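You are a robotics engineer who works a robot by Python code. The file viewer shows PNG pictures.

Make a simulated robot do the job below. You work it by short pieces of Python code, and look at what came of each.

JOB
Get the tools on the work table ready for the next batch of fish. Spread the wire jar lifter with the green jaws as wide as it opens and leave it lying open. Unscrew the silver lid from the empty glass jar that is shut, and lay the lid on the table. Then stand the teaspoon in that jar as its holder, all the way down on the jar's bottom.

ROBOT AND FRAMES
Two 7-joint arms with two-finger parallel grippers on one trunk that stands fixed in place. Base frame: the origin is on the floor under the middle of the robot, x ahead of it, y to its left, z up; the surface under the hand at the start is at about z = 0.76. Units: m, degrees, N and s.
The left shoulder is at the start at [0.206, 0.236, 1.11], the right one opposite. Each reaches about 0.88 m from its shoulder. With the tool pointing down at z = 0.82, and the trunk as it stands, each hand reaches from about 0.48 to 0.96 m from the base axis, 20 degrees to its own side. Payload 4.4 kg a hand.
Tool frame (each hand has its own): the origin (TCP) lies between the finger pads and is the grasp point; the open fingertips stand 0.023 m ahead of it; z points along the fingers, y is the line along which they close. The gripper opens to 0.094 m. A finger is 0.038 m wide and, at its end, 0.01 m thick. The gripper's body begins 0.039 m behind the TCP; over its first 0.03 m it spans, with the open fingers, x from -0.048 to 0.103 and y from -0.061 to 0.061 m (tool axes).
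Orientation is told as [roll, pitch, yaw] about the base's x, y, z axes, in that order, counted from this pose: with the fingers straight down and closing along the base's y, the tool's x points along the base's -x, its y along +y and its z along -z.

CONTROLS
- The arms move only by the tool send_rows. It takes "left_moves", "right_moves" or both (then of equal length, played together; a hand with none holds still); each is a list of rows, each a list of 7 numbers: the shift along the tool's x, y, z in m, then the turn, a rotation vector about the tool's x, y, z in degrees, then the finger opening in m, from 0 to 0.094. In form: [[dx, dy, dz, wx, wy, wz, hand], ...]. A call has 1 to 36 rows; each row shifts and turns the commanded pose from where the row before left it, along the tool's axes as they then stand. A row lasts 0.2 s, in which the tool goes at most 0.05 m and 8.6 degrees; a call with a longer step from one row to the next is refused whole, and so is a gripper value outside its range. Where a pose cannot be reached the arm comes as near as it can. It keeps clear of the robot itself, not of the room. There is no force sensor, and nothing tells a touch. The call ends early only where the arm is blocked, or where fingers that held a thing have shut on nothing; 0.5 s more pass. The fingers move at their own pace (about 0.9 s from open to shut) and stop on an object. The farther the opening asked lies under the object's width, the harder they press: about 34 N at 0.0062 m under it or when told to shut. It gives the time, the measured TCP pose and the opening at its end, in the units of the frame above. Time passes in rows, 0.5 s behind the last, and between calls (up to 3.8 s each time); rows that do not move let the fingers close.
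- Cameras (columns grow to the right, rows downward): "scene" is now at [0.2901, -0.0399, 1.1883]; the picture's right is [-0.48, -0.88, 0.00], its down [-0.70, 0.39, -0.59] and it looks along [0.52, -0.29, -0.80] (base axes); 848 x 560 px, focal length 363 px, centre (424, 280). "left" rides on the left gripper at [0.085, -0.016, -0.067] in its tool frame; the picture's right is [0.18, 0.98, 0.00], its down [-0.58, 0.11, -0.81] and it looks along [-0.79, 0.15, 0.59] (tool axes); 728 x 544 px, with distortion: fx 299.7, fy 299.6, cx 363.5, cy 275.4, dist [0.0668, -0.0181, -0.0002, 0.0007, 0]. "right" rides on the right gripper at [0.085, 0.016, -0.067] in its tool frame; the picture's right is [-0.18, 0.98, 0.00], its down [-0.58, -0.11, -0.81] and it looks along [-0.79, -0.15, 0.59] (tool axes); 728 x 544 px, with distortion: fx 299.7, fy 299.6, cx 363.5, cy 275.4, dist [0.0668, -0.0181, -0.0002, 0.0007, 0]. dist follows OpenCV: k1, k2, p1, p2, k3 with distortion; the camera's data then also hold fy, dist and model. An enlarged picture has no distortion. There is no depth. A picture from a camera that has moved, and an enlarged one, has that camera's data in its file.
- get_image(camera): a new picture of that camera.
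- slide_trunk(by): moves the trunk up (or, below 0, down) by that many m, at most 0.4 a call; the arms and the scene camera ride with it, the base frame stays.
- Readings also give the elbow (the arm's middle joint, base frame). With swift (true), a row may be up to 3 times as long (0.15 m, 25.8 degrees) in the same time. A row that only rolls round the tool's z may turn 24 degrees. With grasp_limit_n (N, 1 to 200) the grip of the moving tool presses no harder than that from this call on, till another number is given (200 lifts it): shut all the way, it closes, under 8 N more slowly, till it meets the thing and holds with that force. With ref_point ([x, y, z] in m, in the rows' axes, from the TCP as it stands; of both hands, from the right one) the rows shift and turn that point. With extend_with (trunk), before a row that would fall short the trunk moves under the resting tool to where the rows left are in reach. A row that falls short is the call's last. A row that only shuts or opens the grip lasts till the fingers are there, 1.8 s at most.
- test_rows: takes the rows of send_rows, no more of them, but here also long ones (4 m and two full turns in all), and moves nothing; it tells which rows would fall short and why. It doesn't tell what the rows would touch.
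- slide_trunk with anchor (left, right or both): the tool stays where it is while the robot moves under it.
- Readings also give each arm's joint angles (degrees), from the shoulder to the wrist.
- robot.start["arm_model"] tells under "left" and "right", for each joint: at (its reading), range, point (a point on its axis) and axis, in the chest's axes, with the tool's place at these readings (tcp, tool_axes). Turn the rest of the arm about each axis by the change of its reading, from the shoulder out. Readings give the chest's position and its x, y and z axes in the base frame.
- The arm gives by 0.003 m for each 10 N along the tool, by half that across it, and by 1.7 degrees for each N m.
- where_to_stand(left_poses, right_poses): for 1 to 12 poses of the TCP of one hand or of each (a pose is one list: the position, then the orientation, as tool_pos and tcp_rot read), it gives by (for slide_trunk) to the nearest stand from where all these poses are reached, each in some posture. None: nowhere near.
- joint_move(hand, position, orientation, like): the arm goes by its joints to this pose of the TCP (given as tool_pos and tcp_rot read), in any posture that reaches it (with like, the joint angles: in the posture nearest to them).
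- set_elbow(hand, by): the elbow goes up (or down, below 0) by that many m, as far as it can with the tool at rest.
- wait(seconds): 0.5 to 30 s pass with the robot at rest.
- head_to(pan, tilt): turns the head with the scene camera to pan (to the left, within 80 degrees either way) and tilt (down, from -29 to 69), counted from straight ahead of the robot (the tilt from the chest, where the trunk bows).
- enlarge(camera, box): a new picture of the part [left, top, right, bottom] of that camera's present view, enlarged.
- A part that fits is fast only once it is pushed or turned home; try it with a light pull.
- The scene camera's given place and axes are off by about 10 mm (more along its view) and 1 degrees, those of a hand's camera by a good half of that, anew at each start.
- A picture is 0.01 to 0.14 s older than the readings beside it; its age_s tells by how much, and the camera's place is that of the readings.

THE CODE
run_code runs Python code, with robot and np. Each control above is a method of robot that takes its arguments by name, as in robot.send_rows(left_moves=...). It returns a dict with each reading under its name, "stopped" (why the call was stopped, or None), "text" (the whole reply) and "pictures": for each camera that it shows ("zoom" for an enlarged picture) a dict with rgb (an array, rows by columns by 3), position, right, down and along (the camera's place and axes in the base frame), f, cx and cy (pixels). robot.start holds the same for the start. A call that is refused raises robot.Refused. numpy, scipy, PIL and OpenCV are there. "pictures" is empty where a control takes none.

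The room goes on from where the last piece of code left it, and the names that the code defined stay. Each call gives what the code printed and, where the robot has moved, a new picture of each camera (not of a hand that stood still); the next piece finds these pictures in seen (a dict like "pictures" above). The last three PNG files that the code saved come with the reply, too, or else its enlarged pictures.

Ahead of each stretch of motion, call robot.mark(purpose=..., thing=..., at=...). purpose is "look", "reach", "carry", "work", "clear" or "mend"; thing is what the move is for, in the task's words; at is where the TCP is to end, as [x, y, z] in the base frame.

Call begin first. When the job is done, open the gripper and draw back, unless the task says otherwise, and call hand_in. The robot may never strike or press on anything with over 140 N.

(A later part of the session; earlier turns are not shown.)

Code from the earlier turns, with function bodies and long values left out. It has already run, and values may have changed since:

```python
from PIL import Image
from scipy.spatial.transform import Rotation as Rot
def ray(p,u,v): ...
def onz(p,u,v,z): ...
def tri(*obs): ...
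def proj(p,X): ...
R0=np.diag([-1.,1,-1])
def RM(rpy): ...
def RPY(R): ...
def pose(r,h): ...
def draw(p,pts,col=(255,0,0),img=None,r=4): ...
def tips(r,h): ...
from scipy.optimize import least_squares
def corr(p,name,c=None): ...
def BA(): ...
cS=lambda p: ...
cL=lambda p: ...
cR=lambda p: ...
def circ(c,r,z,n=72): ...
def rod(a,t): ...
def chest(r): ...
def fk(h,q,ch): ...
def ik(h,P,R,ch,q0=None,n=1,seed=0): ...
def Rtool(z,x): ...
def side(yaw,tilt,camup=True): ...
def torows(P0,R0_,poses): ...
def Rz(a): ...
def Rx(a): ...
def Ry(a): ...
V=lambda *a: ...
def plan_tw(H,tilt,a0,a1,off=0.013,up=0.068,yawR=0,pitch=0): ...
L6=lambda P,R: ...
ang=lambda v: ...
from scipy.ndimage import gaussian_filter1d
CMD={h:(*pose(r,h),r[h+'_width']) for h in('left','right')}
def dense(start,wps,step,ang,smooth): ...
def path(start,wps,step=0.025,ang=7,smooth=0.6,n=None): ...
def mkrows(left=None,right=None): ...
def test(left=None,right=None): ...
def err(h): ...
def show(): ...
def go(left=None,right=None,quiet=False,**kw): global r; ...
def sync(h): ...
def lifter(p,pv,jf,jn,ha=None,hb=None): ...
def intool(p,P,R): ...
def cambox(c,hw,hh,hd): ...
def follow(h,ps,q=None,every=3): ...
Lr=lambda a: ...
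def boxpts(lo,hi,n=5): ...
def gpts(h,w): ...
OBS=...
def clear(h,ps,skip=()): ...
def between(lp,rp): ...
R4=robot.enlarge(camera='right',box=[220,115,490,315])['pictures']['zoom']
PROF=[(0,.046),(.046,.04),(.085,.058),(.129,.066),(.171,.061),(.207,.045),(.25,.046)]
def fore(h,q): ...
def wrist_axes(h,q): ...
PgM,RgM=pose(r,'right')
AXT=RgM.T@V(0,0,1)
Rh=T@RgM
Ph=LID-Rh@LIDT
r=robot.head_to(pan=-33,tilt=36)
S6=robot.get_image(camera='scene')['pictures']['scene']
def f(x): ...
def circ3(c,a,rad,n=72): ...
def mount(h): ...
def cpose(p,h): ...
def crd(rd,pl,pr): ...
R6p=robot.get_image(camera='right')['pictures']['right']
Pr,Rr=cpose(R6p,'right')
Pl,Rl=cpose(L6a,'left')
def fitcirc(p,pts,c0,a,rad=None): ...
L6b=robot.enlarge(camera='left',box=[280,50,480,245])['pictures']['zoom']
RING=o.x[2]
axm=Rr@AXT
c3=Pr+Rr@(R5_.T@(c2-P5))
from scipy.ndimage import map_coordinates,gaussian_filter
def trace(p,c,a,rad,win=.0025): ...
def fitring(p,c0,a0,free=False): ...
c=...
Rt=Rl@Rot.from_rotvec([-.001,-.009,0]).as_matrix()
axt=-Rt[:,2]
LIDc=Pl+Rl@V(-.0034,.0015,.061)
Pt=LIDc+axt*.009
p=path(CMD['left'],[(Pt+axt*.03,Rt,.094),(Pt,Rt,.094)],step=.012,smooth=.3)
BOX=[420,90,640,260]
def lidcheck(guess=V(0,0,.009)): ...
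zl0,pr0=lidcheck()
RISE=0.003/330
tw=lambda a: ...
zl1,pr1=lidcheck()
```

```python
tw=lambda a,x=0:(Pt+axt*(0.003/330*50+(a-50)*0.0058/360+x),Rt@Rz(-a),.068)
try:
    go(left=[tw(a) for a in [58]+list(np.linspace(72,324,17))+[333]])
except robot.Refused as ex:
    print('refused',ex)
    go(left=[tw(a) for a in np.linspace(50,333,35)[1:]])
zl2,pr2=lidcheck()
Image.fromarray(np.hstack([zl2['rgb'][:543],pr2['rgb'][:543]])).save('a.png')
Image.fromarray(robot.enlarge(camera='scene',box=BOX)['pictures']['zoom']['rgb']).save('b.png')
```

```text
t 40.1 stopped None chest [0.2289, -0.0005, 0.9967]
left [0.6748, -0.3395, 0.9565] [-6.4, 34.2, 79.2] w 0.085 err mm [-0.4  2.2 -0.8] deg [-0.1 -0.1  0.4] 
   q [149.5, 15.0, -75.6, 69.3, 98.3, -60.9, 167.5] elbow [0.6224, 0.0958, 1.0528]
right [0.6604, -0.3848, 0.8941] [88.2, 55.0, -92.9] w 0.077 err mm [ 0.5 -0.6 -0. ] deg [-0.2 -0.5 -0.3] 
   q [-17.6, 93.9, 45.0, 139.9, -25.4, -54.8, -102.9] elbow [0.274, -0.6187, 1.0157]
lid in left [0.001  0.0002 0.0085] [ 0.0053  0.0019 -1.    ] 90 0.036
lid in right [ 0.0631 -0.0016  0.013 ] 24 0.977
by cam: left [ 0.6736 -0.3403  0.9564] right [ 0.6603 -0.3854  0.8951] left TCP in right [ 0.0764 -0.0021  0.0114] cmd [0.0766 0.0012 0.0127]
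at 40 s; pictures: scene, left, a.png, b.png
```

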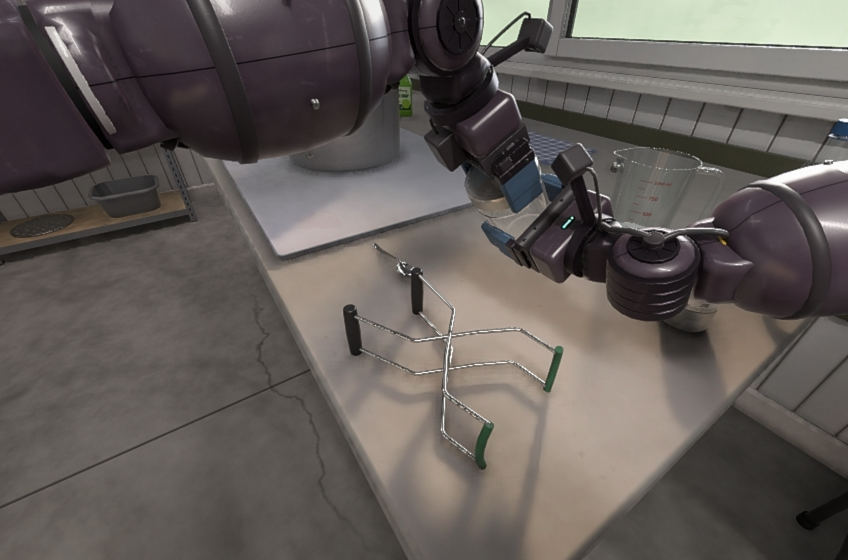

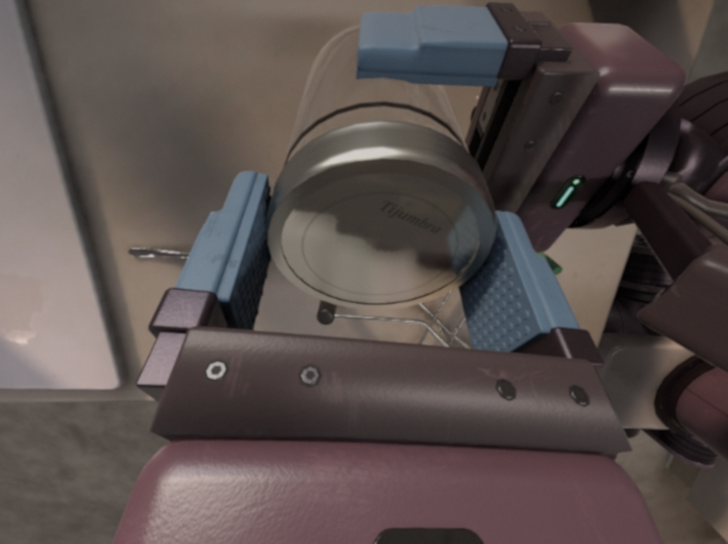

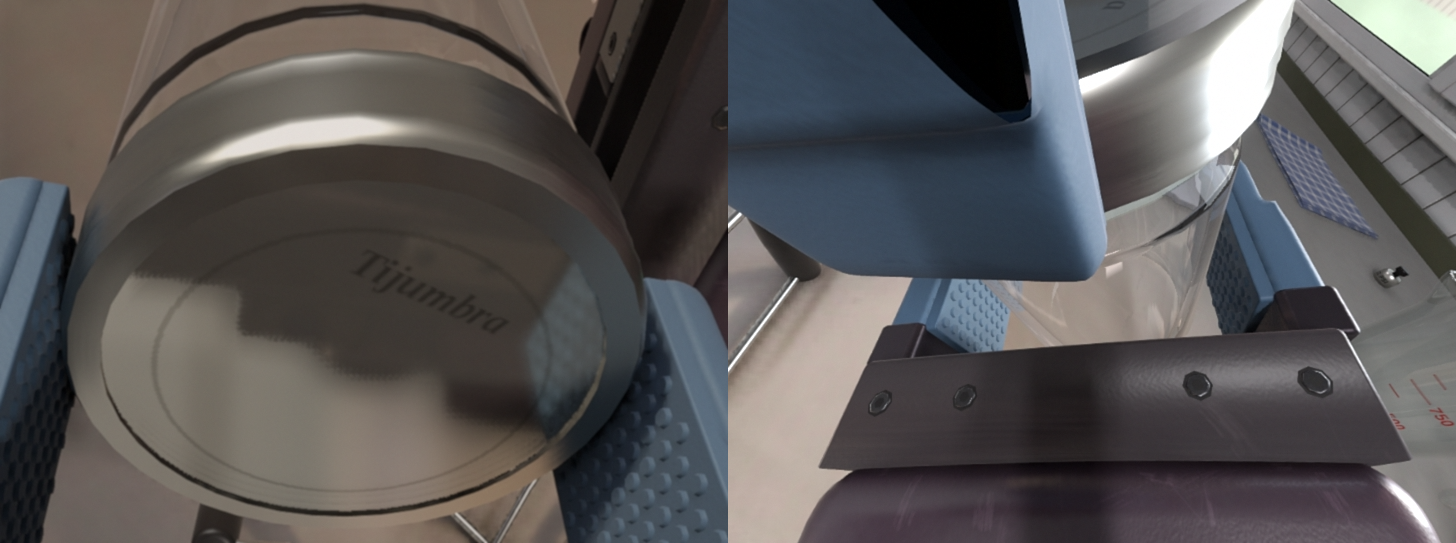

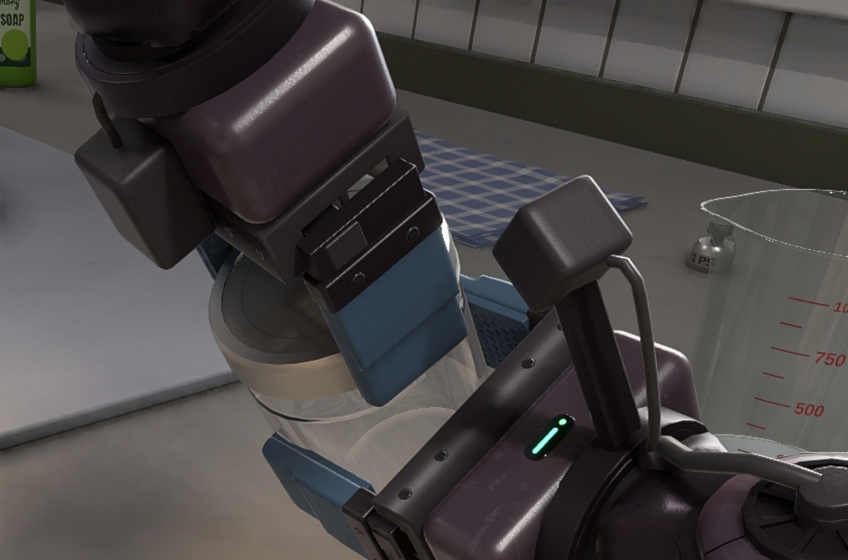

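```python
b0=robot.enlarge(camera='left',box=[280,10,500,175])['pictures']['zoom']
go(left=[tw(333,.0015),tw(333,.003)])
b1=robot.enlarge(camera='left',box=[280,10,500,175])['pictures']['zoom'];pr3=robot.get_image(camera='right')['pictures']['right']
Image.fromarray(np.vstack([np.hstack([b0['rgb'][:543],b1['rgb'][:543]]),np.hstack([pr2['rgb'][:543],pr3['rgb'][:543]])])).save('a.png')
```

```text
t 40.6 stopped None chest [0.2289, -0.0005, 0.9967]
left [0.6745, -0.3394, 0.9571] [-6.4, 34.2, 79.2] w 0.085 err mm [-0.7  0.6 -2.7] deg [-0.1 -0.1  0.4] 
   q [149.6, 15.2, -75.4, 69.4, 98.4, -61.1, 167.5] elbow [0.6252, 0.0948, 1.0558]
right [0.6604, -0.3848, 0.8942] [88.2, 55.0, -92.9] w 0.077 err mm [ 0.5 -0.6  0.1] deg [-0.2 -0.5 -0.3] 
   q [-17.6, 93.9, 45.0, 139.9, -25.4, -54.8, -103.0] elbow [0.274, -0.6187, 1.0157]
at 41 s; pictures: scene, a.png
```

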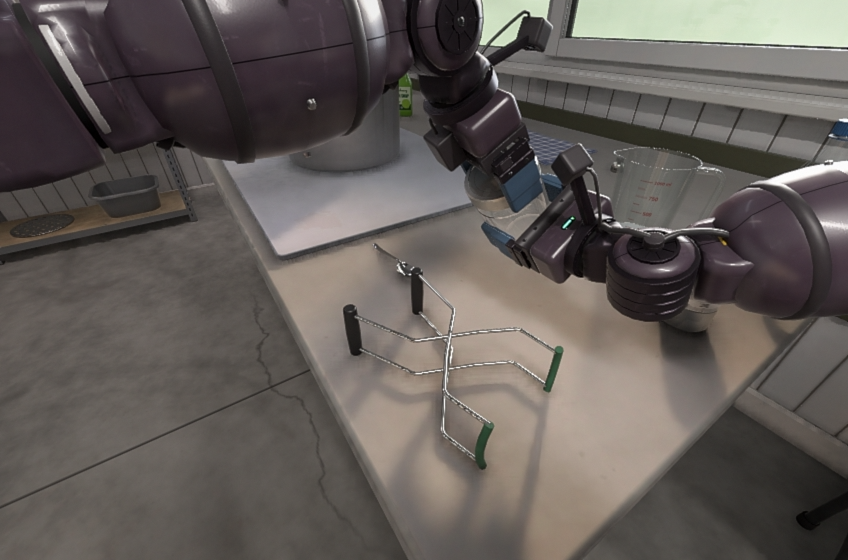

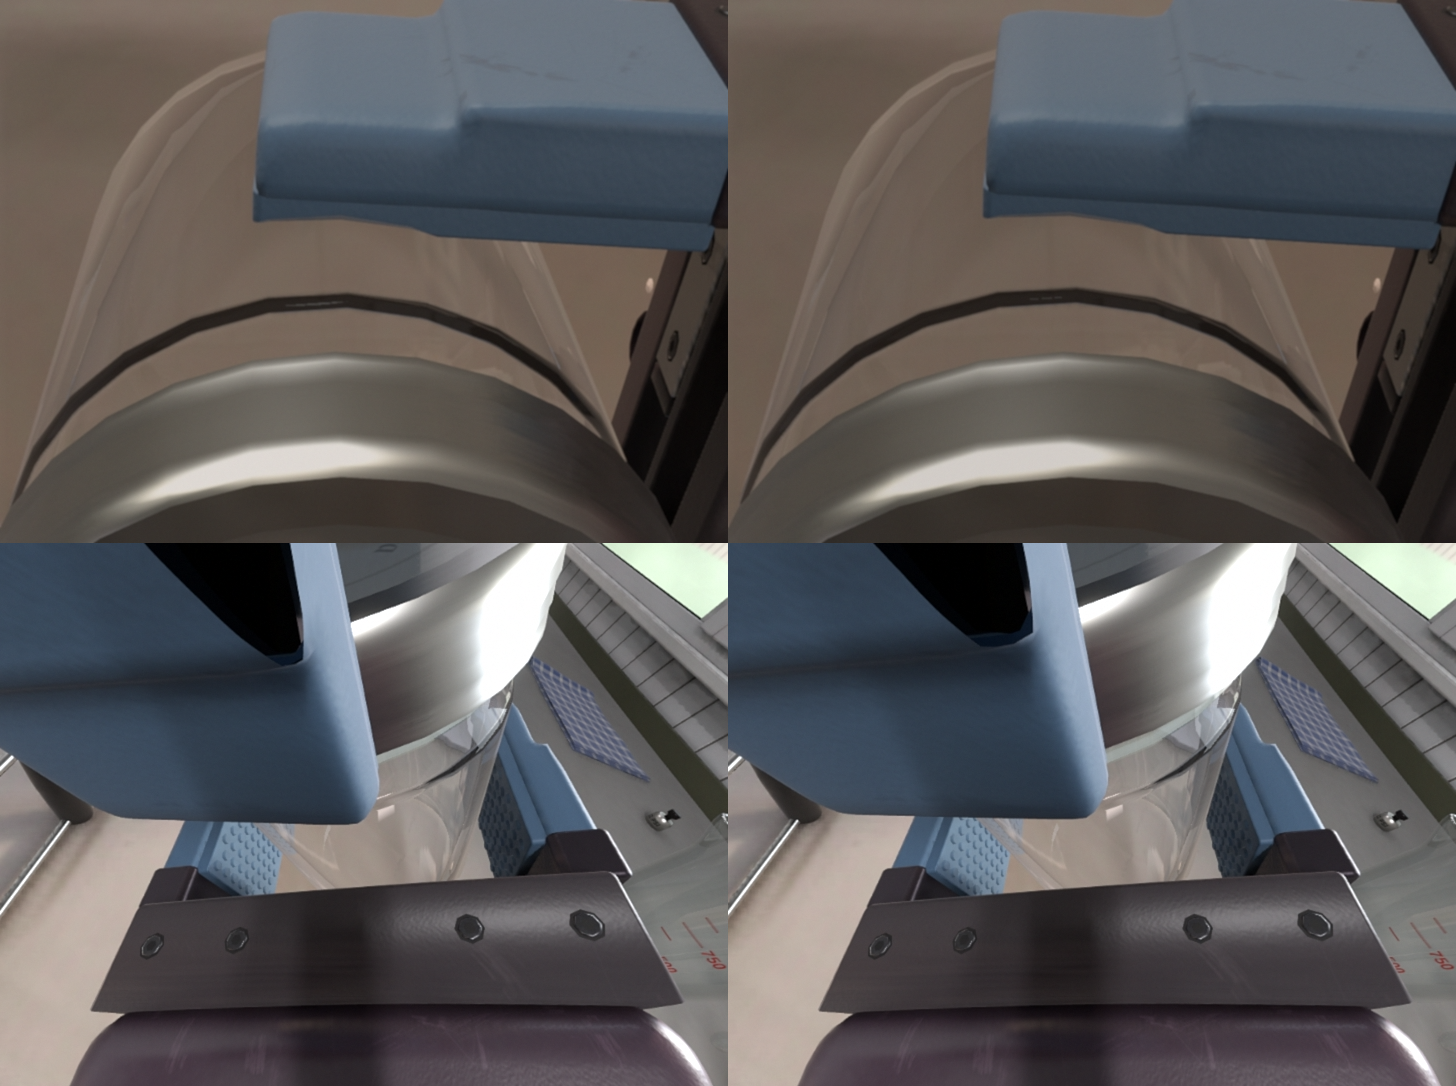

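```python
b2=robot.enlarge(camera='left',box=[280,10,500,175])['pictures']['zoom'];pr4=robot.get_image(camera='right')['pictures']['right']
for b in(b0,b1,b2):
    g=b['rgb'][250:345,355:365].astype(float).mean((1,2));print(250+np.argmin(gaussian_filter1d(g,3)),b['position'])
print(pr2['position'],pr3['position'],pr4['position'])
Image.fromarray(np.hstack([b2['rgb'][:543],pr4['rgb'][:543]])).save('a.png')
P_,R_=cpose(b0,'left');print([proj(cL(b0),P_+R_@V(.0415,-.006,z)) for z in(.034,.035,.037)])
```

```text
302 [ 0.676  -0.3732  1.061 ]
296 [ 0.676  -0.3725  1.063 ]
296 [ 0.676  -0.3725  1.063 ]
[ 0.5952 -0.3485  0.9753] [ 0.5952 -0.3483  0.9753] [ 0.5952 -0.3483  0.9753]
[array([354.5096, 326.5914]), array([354.1156, 321.5583]), array([353.3415, 311.6681])]
at 41 s; pictures: a.png
```

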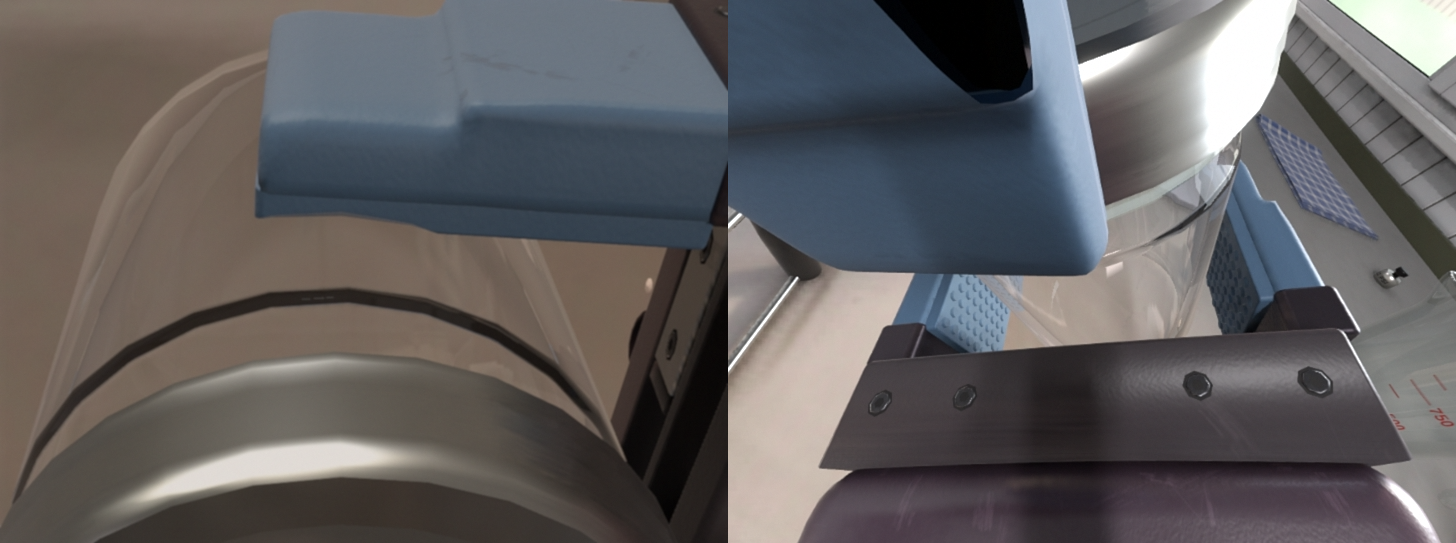

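```python
go(left=[tw(333,.005),tw(333,.007),tw(333,.007)])
b3=robot.enlarge(camera='left',box=[280,10,500,175])['pictures']['zoom'];pr5=robot.get_image(camera='right')['pictures']['right']
g=b3['rgb'][235:345,355:365].astype(float).mean((1,2));print(235+np.argmin(gaussian_filter1d(g,3)),b3['position'],pr5['position'])
Image.fromarray(np.hstack([b3['rgb'][:543],pr5['rgb'][:543]])).save('a.png')
```

```text
t 41.4 stopped None chest [0.2289, -0.0004, 0.9967]
left [0.6729, -0.3365, 0.962] [-6.4, 34.2, 79.1] w 0.085 err mm [-2.3  1.2 -1.1] deg [-0.1 -0.1  0.3] 
   q [149.8, 15.6, -75.2, 69.8, 98.5, -61.4, 167.6] elbow [0.6248, 0.0942, 1.0535]
right [0.6605, -0.3847, 0.8944] [88.3, 55.0, -92.8] w 0.077 err mm [ 0.6 -0.5  0.3] deg [-0.2 -0.6 -0.3] 
   q [-17.6, 93.9, 45.0, 139.9, -25.4, -54.8, -102.9] elbow [0.274, -0.6187, 1.0157]
279 [ 0.6759 -0.3706  1.0666] [ 0.5952 -0.3483  0.9754]
at 41 s; pictures: scene, left, a.png
```

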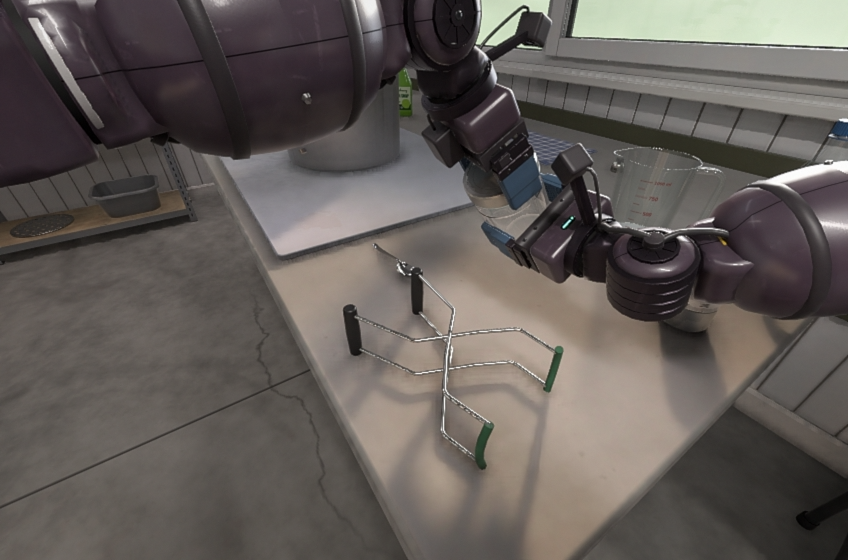

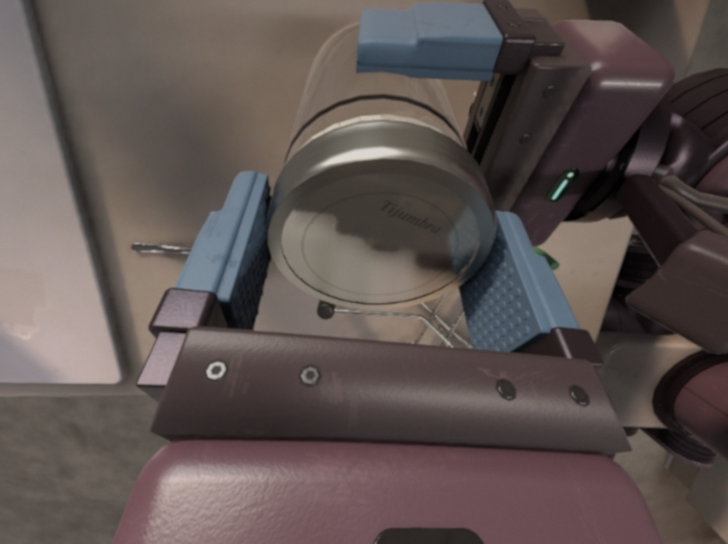

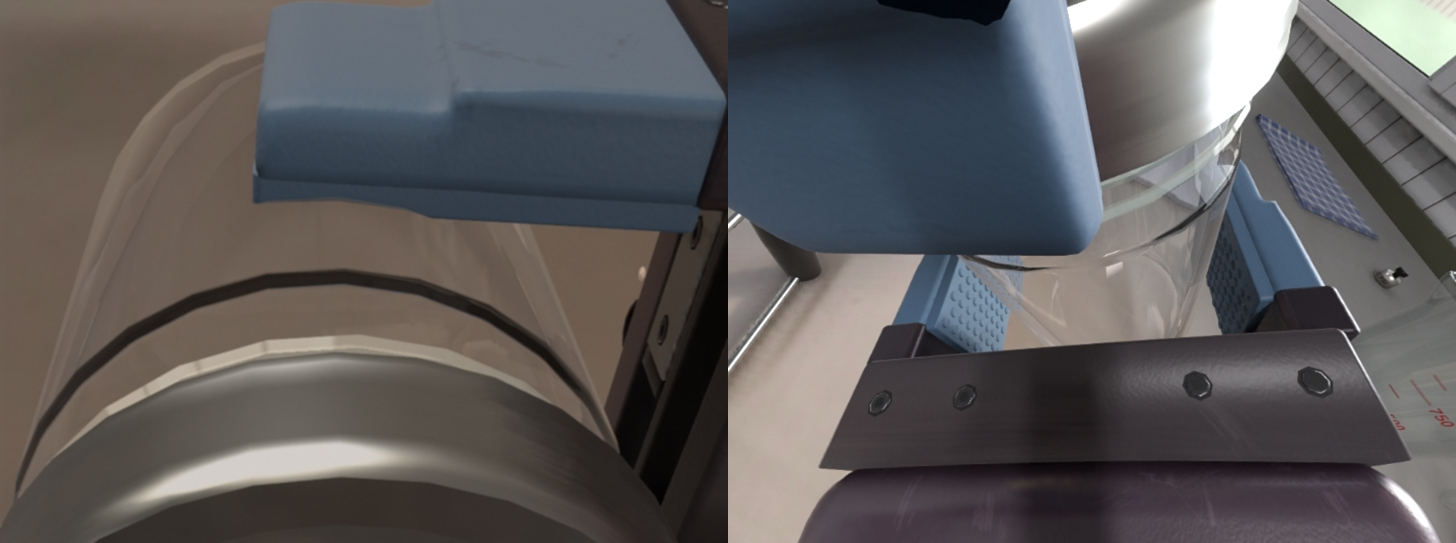

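```python
CMD['right']=(Ph,Rh,.065)
Rd=Rz(78)@R0;Pd=V(.805,-.187,.7853)
P0,R0l,_=CMD['left']
lp=[tw(333,x) for x in(.013,.022,.033)]
lp+=path(lp[-1],[(lp[-1][0]+V(.03,.035,.005),Rx(-28)@Rz(80)@R0,.068),(V(.79,-.205,.90),Rd,.068),(Pd+V(0,0,.06),Rd,.068),(Pd+V(0,0,.02),Rd,.068)],step=.022,ang=6)
rp=[CMD['right']]*5+path(CMD['right'],[(PgM+V(0.002,0,.035),RgM,.065),(PgM+V(0,0,.02),RgM,.065)],n=len(lp)-5)
print(len(lp),between(lp,rp),clear('left',lp,['jar']),clear('right',rp,['jar']))
tt=test(left=lp+[(Pd,Rd,.068)],right=rp+[(PgM,RgM,.065)]);print(tt)
if tt=='every row is in reach':
    robot.mark(purpose='carry',thing='silver lid',at=[float(v) for v in Pd])
    go(left=lp,right=rp);print(fore('right',r['right_joint angles']))
```

```text
19 [0.016 0.016 0.018 0.022 0.033 0.05  0.072 0.088 0.094 0.106 0.122 0.141 0.143 0.144 0.145 0.148 0.147 0.145 0.145] {'l3': (0.0545, 18), 'table': (0.0223, 18)} {'timer': (0.0535, 18), 'l1': (0.0537, 4), 'l2': (0.0515, 4), 'table': (0.031, 18)}
every row is in reach
t 45.6 stopped None chest [0.2279, -0.0008, 0.996]
left [0.803, -0.1859, 0.8031] [0.1, 0.4, 78.3] w 0.085 err mm [-2.   1.1 -2.2] deg [-0.4  0.2  0.3] 
   q [143.6, 17.7, -90.2, 53.6, 99.0, -82.2, 144.3] elbow [0.6408, 0.1172, 1.0053]
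right [0.6458, -0.4286, 0.8355] [-3.9, 87.9, 176.2] w 0.077 err mm [-1.5 -0.9 -1.5] deg [0.2 0.2 0.4] 
   q [-6.4, 80.9, 30.0, 134.8, -36.4, -41.5, -68.6] elbow [0.2112, -0.6198, 0.9452]
0.035911805084292855
at 46 s; pictures: scene, right, left
```

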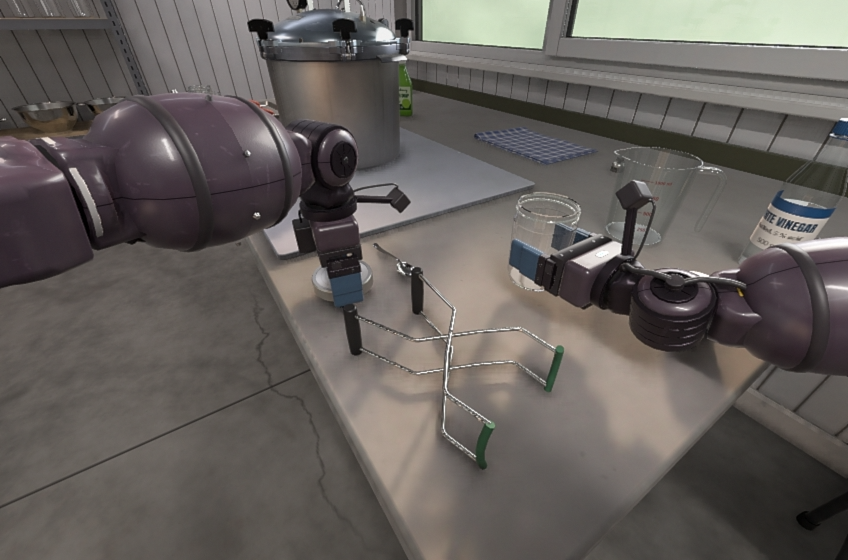

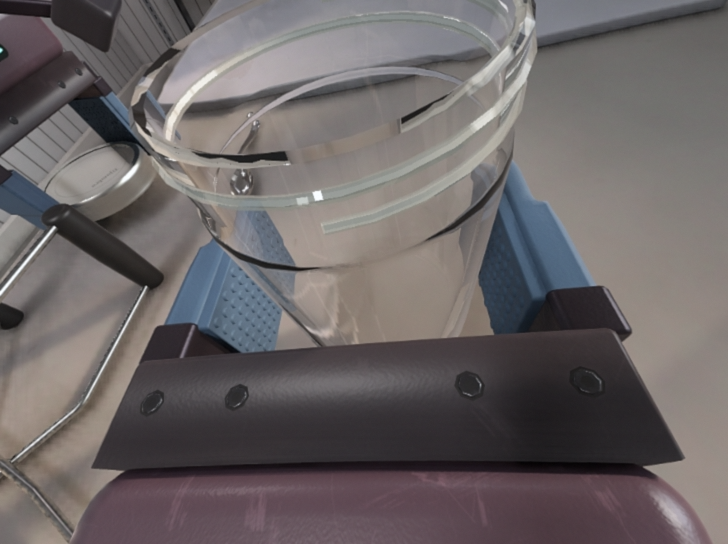

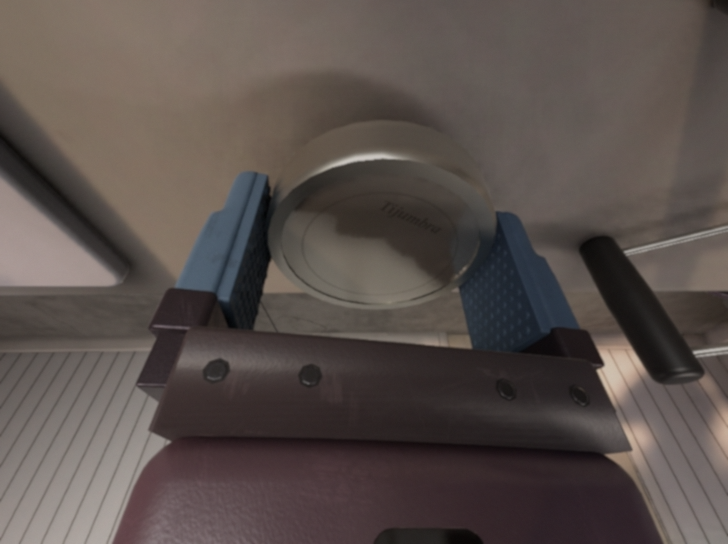

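```python
dz=[.013,.007,.003,.001,0,0]
go(left=[(Pd+V(0,0,d+.0007),Rd,.068) for d in dz],right=[(PgM+V(0,0,d-.0003),RgM,.065) for d in dz])
zz=robot.enlarge(camera='right',box=[20,90,200,240])
zz=robot.enlarge(camera='scene',box=[470,190,620,320])
```

```text
t 47.0 stopped None chest [0.2278, -0.0006, 0.996]
left [0.8039, -0.1855, 0.7829] [0.1, 0.4, 78.3] w 0.085 err mm [-1.1  1.5 -3.1] deg [-0.4  0.2  0.3] 
   q [141.9, 17.0, -90.5, 53.0, 97.9, -81.1, 144.1] elbow [0.6345, 0.1159, 0.993]
right [0.6464, -0.4284, 0.8156] [-0.4, 87.9, 179.6] w 0.077 err mm [-0.9 -0.7 -1.1] deg [0.1 0.2 0.3] 
   q [-3.3, 80.1, 24.6, 133.5, -40.5, -41.8, -67.1] elbow [0.2104, -0.6155, 0.9314]
at 47 s; pictures: scene, right, left, 139_zoom.png, 140_zoom.png
```

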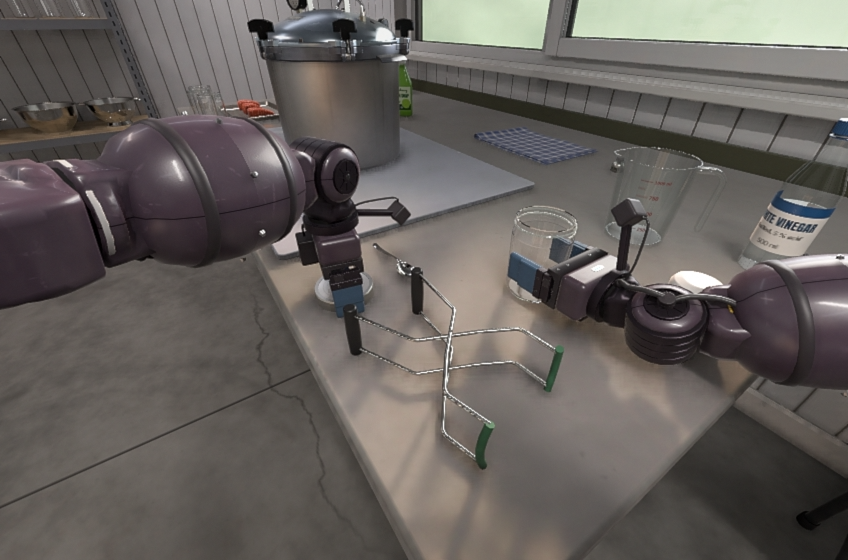

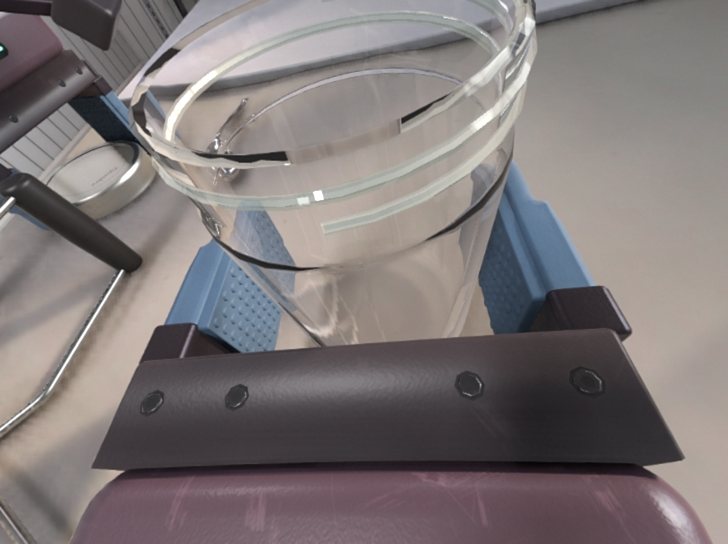

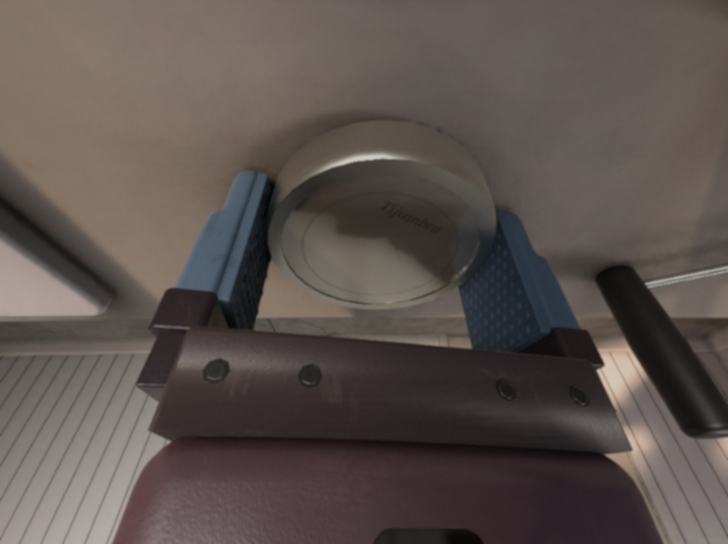

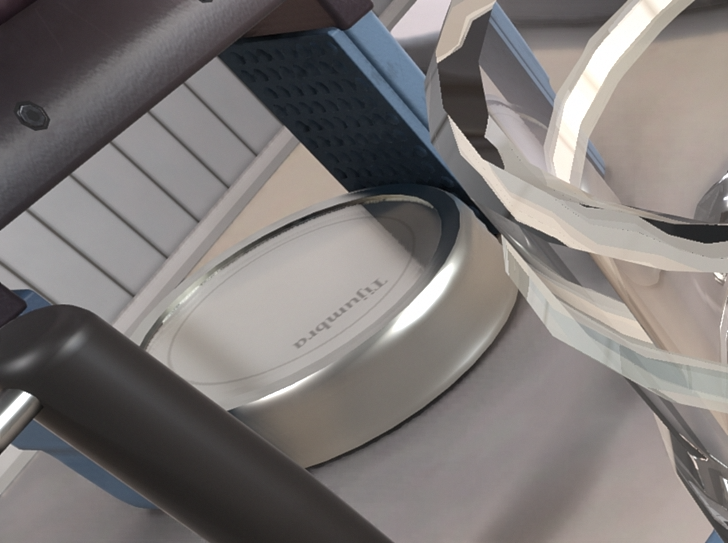

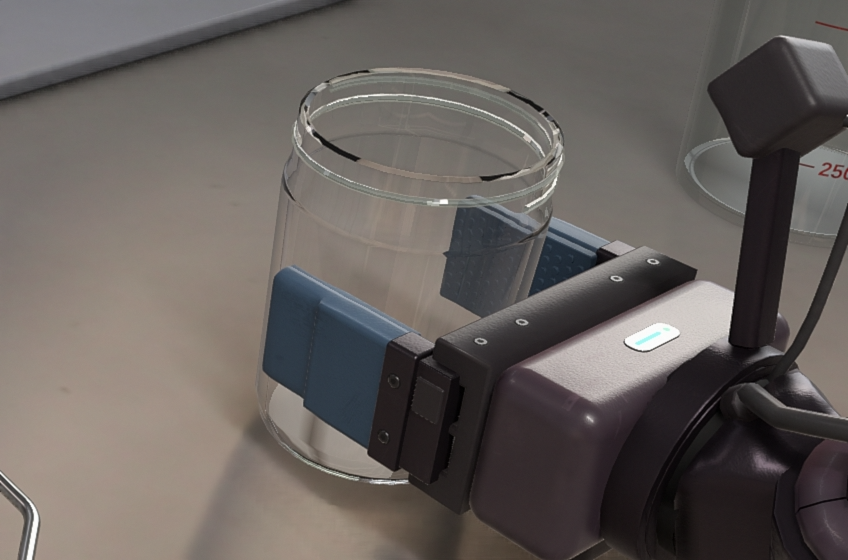

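```python
S8=zz['pictures']['zoom']
Ps=V(.906,-.2897,.7835)
def armclear(h,q,ch=None):
    pts=fk(h,q,ch or chest(r))[2];w=pts[5];u=pts[4]-w;u/=np.linalg.norm(u)
    sp=[(w+u*a,b) for a,b in PROF+[(.3,.055)]]+[(pts[3]+(pts[1]-pts[3])*t,.07) for t in np.linspace(0,1,8)]
    out={n:round(float(min(np.hypot(max(0,np.hypot(c[0]-x,c[1]-y)-rr),max(0,c[2]-zt))-b for c,b in sp)),3) for n,(x,y,rr,zt) in OBS.items()}
    return {n:v for n,v in out.items() if v<.06}
for sg in(0,1):
    back=path((PgM,RgM,.094),[(PgM+V(-.03,0,.02),RgM,.094),(PgM+V(-.035,0,.09),RgM,.094),(PgM+V(-.02,0,.15),RgM,.094)])
    Rs=Rz(180)@R0@Rz(180*sg)
    Wa=back[-1][0]-.162*RgM[:,2];Wb=Ps+V(-.004,0,.162+.04)
    fl=[]
    for t in np.linspace(0,1,17)[1:]:
        R=Ry(-88*(1-t))@Rz(180)@R0@Rz(180*sg*t);fl.append((Wa+(Wb-Wa)*t+V(0,0,.07)*np.sin(np.pi*t)+.162*R[:,2],R,.04))
    fl.append((Ps,Rs,.04))
    print(sg,test(right=back+fl),clear('right',fl))
    q=follow('right',back+fl);print(armclear('right',q))
```

```text
0 right hand would fall short: row 24, 25, 26 (row 24: joint 2 at its end (1 is at the shoulder); short by 0.004 m and 1.0 degrees; another posture of the arm reaches the last pose; with extend_with the robot looks for a place from which the rows are in reach) {'jar': (0.0526, 1), 'table': (0.0005, 16)}
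0 e0.0 [ -4.  80.  25. 134. -40. -42. -68.] tcp [ 0.642 -0.428  0.82 ] elb [ 0.21 -0.62  0.93] wr [ 0.481 -0.427  0.826] cam [ 0.576 -0.427  0.923]
3 e0.0 [-15.  77.  42. 141. -31. -40. -73.] tcp [ 0.615 -0.428  0.873] elb [ 0.17 -0.61  0.96] wr [ 0.453 -0.427  0.878] cam [ 0.548 -0.427  0.975]
6 e0.0 [-24.  78.  62. 143. -13. -39. -80.] tcp [ 0.621 -0.428  0.943] elb [ 0.17 -0.61  1.  ] wr [ 0.459 -0.427  0.948] cam [ 0.555 -0.427  1.045]
9 e0.0 [-30.  85.  74. 139.   3. -40. -86.] tcp [ 0.653 -0.418  0.966] elb [ 0.21 -0.62  1.03] wr [ 0.493 -0.418  0.987] cam [ 0.597 -0.418  1.074]
12 e0.0 [ -36.  100.   85.  128.   35.  -45. -105.] tcp [ 0.723 -0.393  0.959] elb [ 0.3  -0.61  1.06] wr [ 0.575 -0.393  1.025] cam [ 0.699 -0.393  1.079]
15 e0.0 [ -36.  113.   88.  115.   60.  -53. -121.] tcp [ 0.78  -0.367  0.942] elb [ 0.38 -0.58  1.07] wr [ 0.656 -0.367  1.047] cam [ 0.791 -0.367  1.063]
18 e0.0 [ -36.  125.   88.   99.   77.  -61. -133.] tcp [ 0.827 -0.341  0.909] elb [ 0.45 -0.54  1.07] wr [ 0.738 -0.341  1.045] cam [ 0.872 -0.341  1.023]
21 e0.0 [ -39.  138.   88.   81.   91.  -71. -143.] tcp [ 0.866 -0.315  0.867] elb [ 0.52 -0.48  1.05] wr [ 0.82  -0.315  1.022] cam [ 0.942 -0.315  0.962]
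24 e26.6 [ -43.  147.   90.   67.   99.  -77. -151.] tcp [ 0.902 -0.29   0.824] elb [ 0.55 -0.44  1.03] wr [ 0.869 -0.304  0.987] cam [ 1.002 -0.29   0.894]
25 e33.6 [ -47.  147.   90.   68.   97.  -71. -151.] tcp [ 0.906 -0.29   0.784] elb [ 0.55 -0.45  1.01] wr [ 0.864 -0.308  0.949] cam [ 1.006 -0.29   0.853]
{'jar': 0.045}
1 right hand would fall short: row 26 (row 26: the arm would meet the other arm; short by 0.009 m and 0.0 degrees; the last pose is in reach with the trunk moved by 0.05 m; with extend_with the robot looks for a place from which the rows are in reach) {'jar': (0.0408, 4), 'table': (0.0005, 16)}
0 e0.0 [ -4.  80.  25. 134. -40. -42. -68.] tcp [ 0.642 -0.428  0.82 ] elb [ 0.21 -0.62  0.93] wr [ 0.481 -0.427  0.826] cam [ 0.576 -0.427  0.923]
3 e0.0 [-15.  77.  42. 141. -31. -40. -73.] tcp [ 0.615 -0.428  0.873] elb [ 0.17 -0.61  0.96] wr [ 0.453 -0.427  0.878] cam [ 0.548 -0.427  0.975]
6 e0.0 [-24.  78.  62. 143. -13. -39. -80.] tcp [ 0.621 -0.428  0.943] elb [ 0.17 -0.61  1.  ] wr [ 0.459 -0.427  0.948] cam [ 0.555 -0.427  1.045]
9 e0.0 [-27.  85.  71. 139.   5. -40. -78.] tcp [ 0.653 -0.418  0.966] elb [ 0.21 -0.62  1.02] wr [ 0.493 -0.418  0.987] cam [ 0.597 -0.438  1.072]
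12 e0.0 [-25.  99.  76. 128.  37. -47. -63.] tcp [ 0.723 -0.393  0.959] elb [ 0.3  -0.61  1.05] wr [ 0.575 -0.393  1.025] cam [ 0.687 -0.463  1.052]
15 e0.0 [-25. 113.  77. 115.  60. -53. -42.] tcp [ 0.78  -0.367  0.942] elb [ 0.38 -0.58  1.07] wr [ 0.656 -0.367  1.047] cam [ 0.739 -0.465  1.002]
18 e0.0 [-27. 125.  78.  99.  79. -59. -20.] tcp [ 0.827 -0.341  0.909] elb [ 0.45 -0.54  1.08] wr [ 0.738 -0.341  1.045] cam [ 0.756 -0.434  0.947]
21 e0.0 [-32. 139.  78.  81.  95. -67.   3.] tcp [ 0.866 -0.315  0.867] elb [ 0.52 -0.48  1.07] wr [ 0.82  -0.315  1.022] cam [ 0.767 -0.371  0.91 ]
24 e26.6 [-43. 147.  90.  67.  99. -77.  29.] tcp [ 0.902 -0.29   0.824] elb [ 0.55 -0.44  1.03] wr [ 0.869 -0.304  0.987] cam [ 0.802 -0.29   0.894]
25 e33.6 [-47. 147.  90.  68.  97. -71.  29.] tcp [ 0.906 -0.29   0.784] elb [ 0.55 -0.45  1.01] wr [ 0.864 -0.308  0.949] cam [ 0.806 -0.29   0.853]
{'jar': 0.046}
at 47 s; pictures: scene
```

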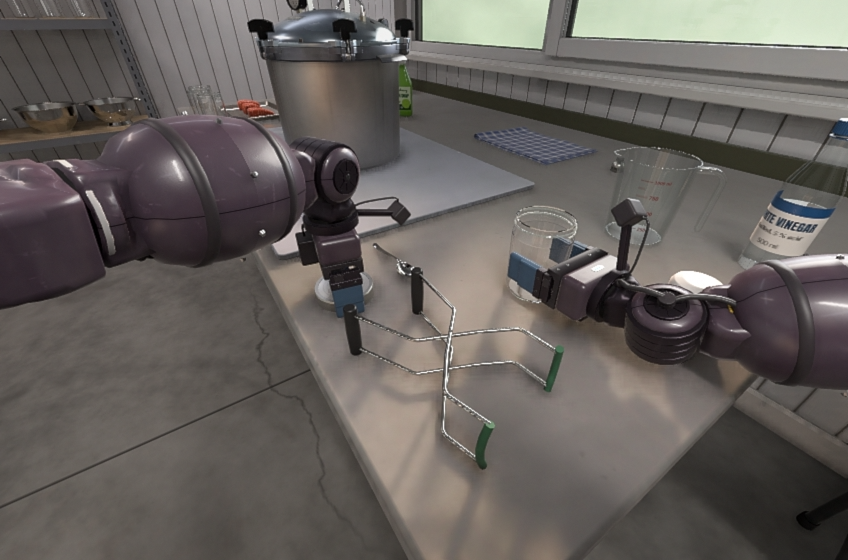

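```python
ch=chest(r)
sol=[q for e,q in ik('right',Ps,Rz(180)@R0,ch,r['right_joint angles'],n=70) if e<1]
for q in sorted(sol,key=lambda q:q[0]):
    if q[5]<0:print(np.round(q),np.round(fk('right',q,ch)[2][3],3),armclear('right',q))
print(len(sol))
```

```text
[ 101.   43.  -10.   67.   39. -115. -163.] [ 0.59  -0.363  0.822] {'jar': -0.034, 'l1': -0.03, 'l2': -0.019, 'l3': 0.034, 'l6': 0.022}
[ 105.   54.  -29.   67.   59. -106. -155.] [ 0.589 -0.406  0.865] {'jar': -0.055, 'l1': 0.011, 'l2': 0.029}
[ 107.   56.  -35.   67.   63. -104. -154.] [ 0.589 -0.414  0.878] {'jar': -0.055, 'l1': 0.022, 'l2': 0.041}
[ 113.   10.   49.   68.  -39. -115.  154.] [ 0.607 -0.165  0.822] {'l1': 0.041, 'l2': 0.046, 'l3': 0.009, 'l4': -0.034, 'l5': -0.033, 'l6': -0.048}
[ 113.   10.   49.   68.  -39. -115.  154.] [ 0.607 -0.165  0.822] {'l1': 0.041, 'l2': 0.046, 'l3': 0.009, 'l4': -0.034, 'l5': -0.033, 'l6': -0.048}
[ 113.   10.   49.   68.  -39. -115.  154.] [ 0.607 -0.165  0.822] {'l1': 0.041, 'l2': 0.046, 'l3': 0.009, 'l4': -0.034, 'l5': -0.033, 'l6': -0.048}
[ 113.   10.   49.   68.  -39. -115.  154.] [ 0.607 -0.165  0.822] {'l1': 0.041, 'l2': 0.046, 'l3': 0.009, 'l4': -0.034, 'l5': -0.033, 'l6': -0.048}
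[ 113.   10.   49.   68.  -39. -115.  154.] [ 0.607 -0.165  0.822] {'l1': 0.041, 'l2': 0.046, 'l3': 0.009, 'l4': -0.034, 'l5': -0.033, 'l6': -0.048}
[ 116.    7.   56.   68.  -47. -112.  150.] [ 0.609 -0.147  0.836] {'l1': 0.057, 'l3': 0.021, 'l4': -0.042, 'l5': -0.021, 'l6': -0.03}
[ 119.    5.   63.   68.  -53. -109.  147.] [ 0.612 -0.131  0.852] {'l3': 0.032, 'l4': -0.032, 'l5': -0.007, 'l6': -0.01}
[ 128.    2.   80.   68.  -68. -100.  142.] [ 0.617 -0.103  0.897] {'l3': 0.059, 'l4': 0.017, 'l5': 0.03, 'l6': 0.036}
[ 130.   67.  -84.   68.   95.  -81. -150.] [ 0.595 -0.436  0.994] {'jar': 0.047}
[136.   2.  95.  68. -81. -91. 140.] [ 0.622 -0.091  0.944] {}
[ 148.   64. -118.   68.  115.  -68. -153.] [ 0.603 -0.41   1.063] {}
41
at 47 s; pictures: none, as the robot has not moved
```

```python
Pl0=CMD['left'][0];Pr0=CMD['right'][0]
lo_=[(Pl0,Rd,.086),(Pl0,Rd,.094)];ro_=[(Pr0,RgM,.082),(Pr0,RgM,.094)]
Pup=PgM+V(-.005,0,.17)
lp=path(lo_[-1],[(Pl0+V(0,0,.07),Rd,.094),(Pl0+V(-.005,.03,.13),Rd,.094),(V(.74,.04,.94),Rd,.094)],step=.024)
rp=path(ro_[-1],[(PgM+V(-.026,0,.012),RgM,.094),(PgM+V(-.033,0,.09),RgM,.094),(Pup,RgM,.094)],n=len(lp))
tt=test(left=lo_+lp,right=ro_+rp);print(tt,clear('left',lp),clear('right',rp),onz(cS(S6),350,170,.77))
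if tt=='every row is in reach':
    robot.mark(purpose='clear',thing='silver lid and glass jar',at=[float(v) for v in Pup])
    go(left=lo_,right=ro_)
    if r['left_width']>.09 and r['right_width']>.09: go(left=lp,right=rp)
```

```text
every row is in reach {'l3': (0.0531, 0), 'l4': (0.0536, 2), 'table': (0.0086, 0)} {'jar': (0.003, 0), 'timer': (0.0434, 4), 'l1': (0.0582, 4), 'table': (0.0116, 0)} [ 1.2793 -0.407   0.77  ]
t 48.5 stopped None chest [0.2277, -0.0006, 0.996]
left [0.8036, -0.1854, 0.7834] [0.1, 0.4, 78.3] w 0.0939 err mm [-1.4  1.6 -2.6] deg [-0.4  0.2  0.3] 
   q [142.0, 17.1, -90.4, 53.1, 97.8, -81.1, 144.1] elbow [0.6345, 0.1159, 0.993]
right [0.6464, -0.4285, 0.8156] [-0.5, 88.0, 179.5] w 0.0936 err mm [-0.9 -0.8 -1.1] deg [0.1 0.1 0.3] 
   q [-3.2, 80.1, 24.5, 133.4, -40.5, -41.7, -67.1] elbow [0.2134, -0.6148, 0.9308]
t 52.3 stopped None chest [0.2277, -0.0005, 0.9961]
left [0.7398, 0.0422, 0.9383] [0.1, 0.4, 78.3] w 0.0939 err mm [-0.2  2.2 -1.7] deg [-0.4  0.2  0.3] 
   q [150.0, 58.4, -84.3, 100.7, 104.4, -90.1, 152.6] elbow [0.6162, 0.367, 1.0899]
right [0.6402, -0.4278, 0.9867] [0.0, 88.1, -179.8] w 0.0936 err mm [-2.1 -0.1 -0.3] deg [0.  0.  0.5] 
   q [-28.3, 81.2, 73.6, 140.4, -2.0, -37.9, -83.7] elbow [0.1904, -0.6121, 1.0257]
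at 52 s; pictures: scene, right, left
```

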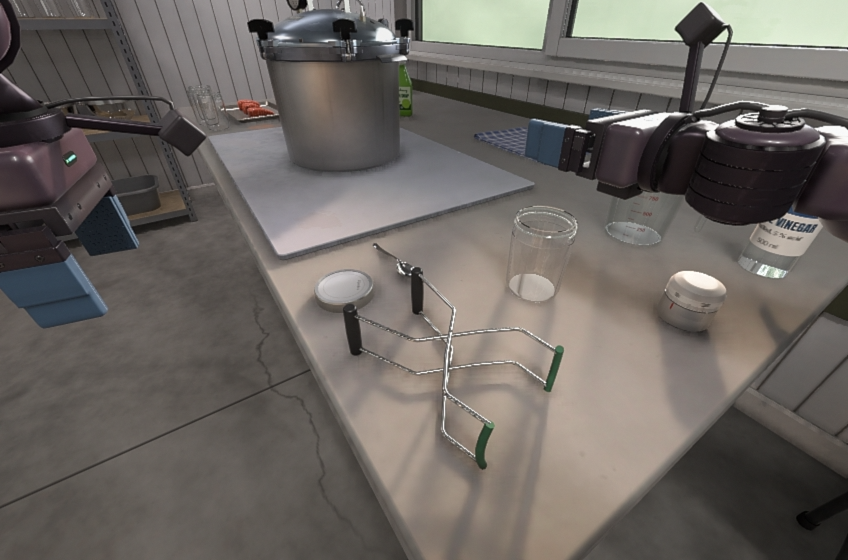

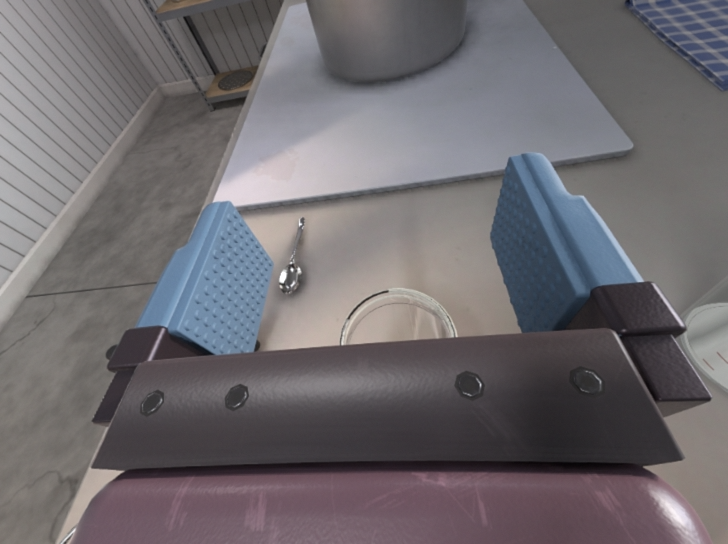

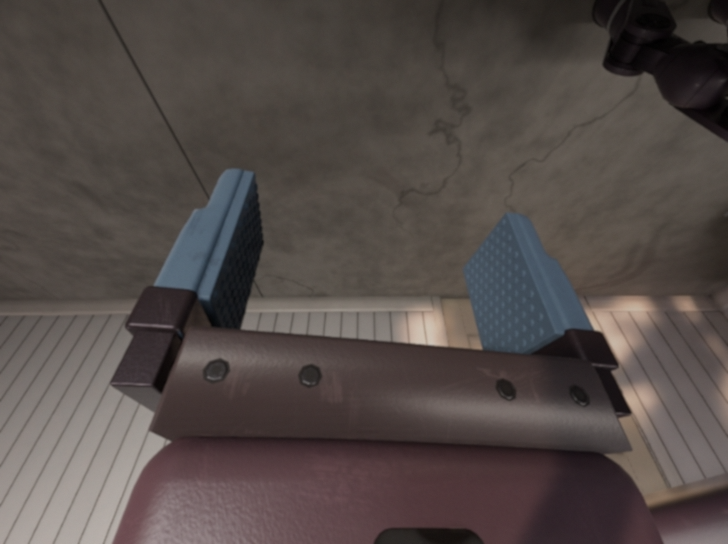

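```python
R9s=robot.enlarge(camera='right',box=[255,205,345,300])['pictures']['zoom']
R9j=robot.enlarge(camera='right',box=[325,260,475,360])['pictures']['zoom']
S9j=robot.enlarge(camera='scene',box=[485,195,605,315])['pictures']['zoom']
ch=chest(r);Rs=Rz(181)@R0;Phov=V(.895,-.2897,.86)
e,qt=ik('right',Phov,Rs,ch,[145,68,-100,68,105,-82,-150])[0];print(e,qt)
q0=np.array(r['right_joint angles'])
for t in np.linspace(0,1,11):
    q=q0+(qt-q0)*t;P,R,pts=fk('right',q,ch);print(round(t,1),np.round(P,3),np.round(R[:,2],2),np.round(pts[3],3),armclear('right',q),clear('right',[(P,R,.094)]))
q=follow('right',[(Phov,Rs,0),((Phov+Ps)/2,Rs,0),(Ps,Rs,0)],qt,1);print(armclear('right',q))
```

```text
8.33609085905922e-06 [ 145.6258   69.8947  -99.6421   71.8681  105.0278  -81.7087 -150.1773]
0.0 [ 0.64  -0.429  0.987] [ 1.    0.   -0.03] [ 0.187 -0.616  1.024] {} {}
0.1 [ 0.666 -0.479  0.93 ] [ 0.98 -0.14 -0.17] [ 0.201 -0.619  0.967] {} {'jar': (0.0216, 0)}
0.2 [ 0.695 -0.497  0.861] [ 0.92 -0.19 -0.35] [ 0.233 -0.615  0.915] {'jar': 0.039, 'timer': 0.03} {'jar': (0.0, 0), 'timer': (0.0572, 0)}
0.3 [ 0.727 -0.48   0.793] [ 0.83 -0.14 -0.54] [ 0.278 -0.605  0.874] {'jar': -0.017, 'timer': -0.016} {'jar': (0.0, 0), 'table': (-0.012, 0)}
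0.4 [ 0.761 -0.438  0.738] [ 0.72 -0.03 -0.7 ] [ 0.335 -0.589  0.848] {'jar': -0.046, 'timer': -0.042} {'jar': (0.0, 0), 'table': (-0.0688, 0)}
0.5 [ 0.791 -0.383  0.703] [ 0.57  0.08 -0.82] [ 0.396 -0.566  0.84 ] {'jar': -0.058, 'timer': -0.04} {'jar': (0.0, 0), 'table': (-0.1028, 0)}
0.6 [ 0.816 -0.33   0.69 ] [ 0.41  0.15 -0.9 ] [ 0.457 -0.54   0.852] {'jar': -0.066, 'timer': -0.04, 'l3': 0.054} {'jar': (0.0117, 0), 'l3': (0.0434, 0), 'table': (-0.1126, 0)}
0.7 [ 0.837 -0.291  0.698] [ 0.26  0.16 -0.95] [ 0.511 -0.512  0.884] {'jar': -0.061, 'timer': -0.01, 'l3': 0.055} {'l3': (0.0514, 0), 'table': (-0.0994, 0)}
0.8 [ 0.858 -0.271  0.729] [ 0.13  0.12 -0.98] [ 0.553 -0.485  0.932] {'jar': -0.029, 'timer': 0.051} {'table': (-0.0635, 0)}
0.9 [ 0.879 -0.271  0.782] [ 0.05  0.06 -1.  ] [ 0.578 -0.46   0.994] {'jar': 0.042} {'table': (-0.0047, 0)}
1.0 [ 0.895 -0.29   0.86 ] [ 0. -0. -1.] [ 0.585 -0.439  1.064] {} {}
0 e0.0 [ 146.   70. -100.   72.  105.  -82. -150.] tcp [ 0.895 -0.29   0.86 ] elb [ 0.58 -0.44  1.06] wr [ 0.895 -0.29   1.022] cam [ 0.995 -0.288  0.93 ]
1 e0.0 [ 142.   68. -100.   70.  104.  -78. -151.] tcp [ 0.901 -0.29   0.822] elb [ 0.59 -0.43  1.05] wr [ 0.9   -0.29   0.984] cam [ 1.    -0.288  0.892]
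2 e0.0 [ 139.   66. -101.   68.  104.  -75. -152.] tcp [ 0.906 -0.29   0.784] elb [ 0.6  -0.43  1.03] wr [ 0.906 -0.29   0.945] cam [ 1.006 -0.288  0.853]
{}
at 52 s; pictures: 149_zoom.png, 150_zoom.png, 151_zoom.png
```

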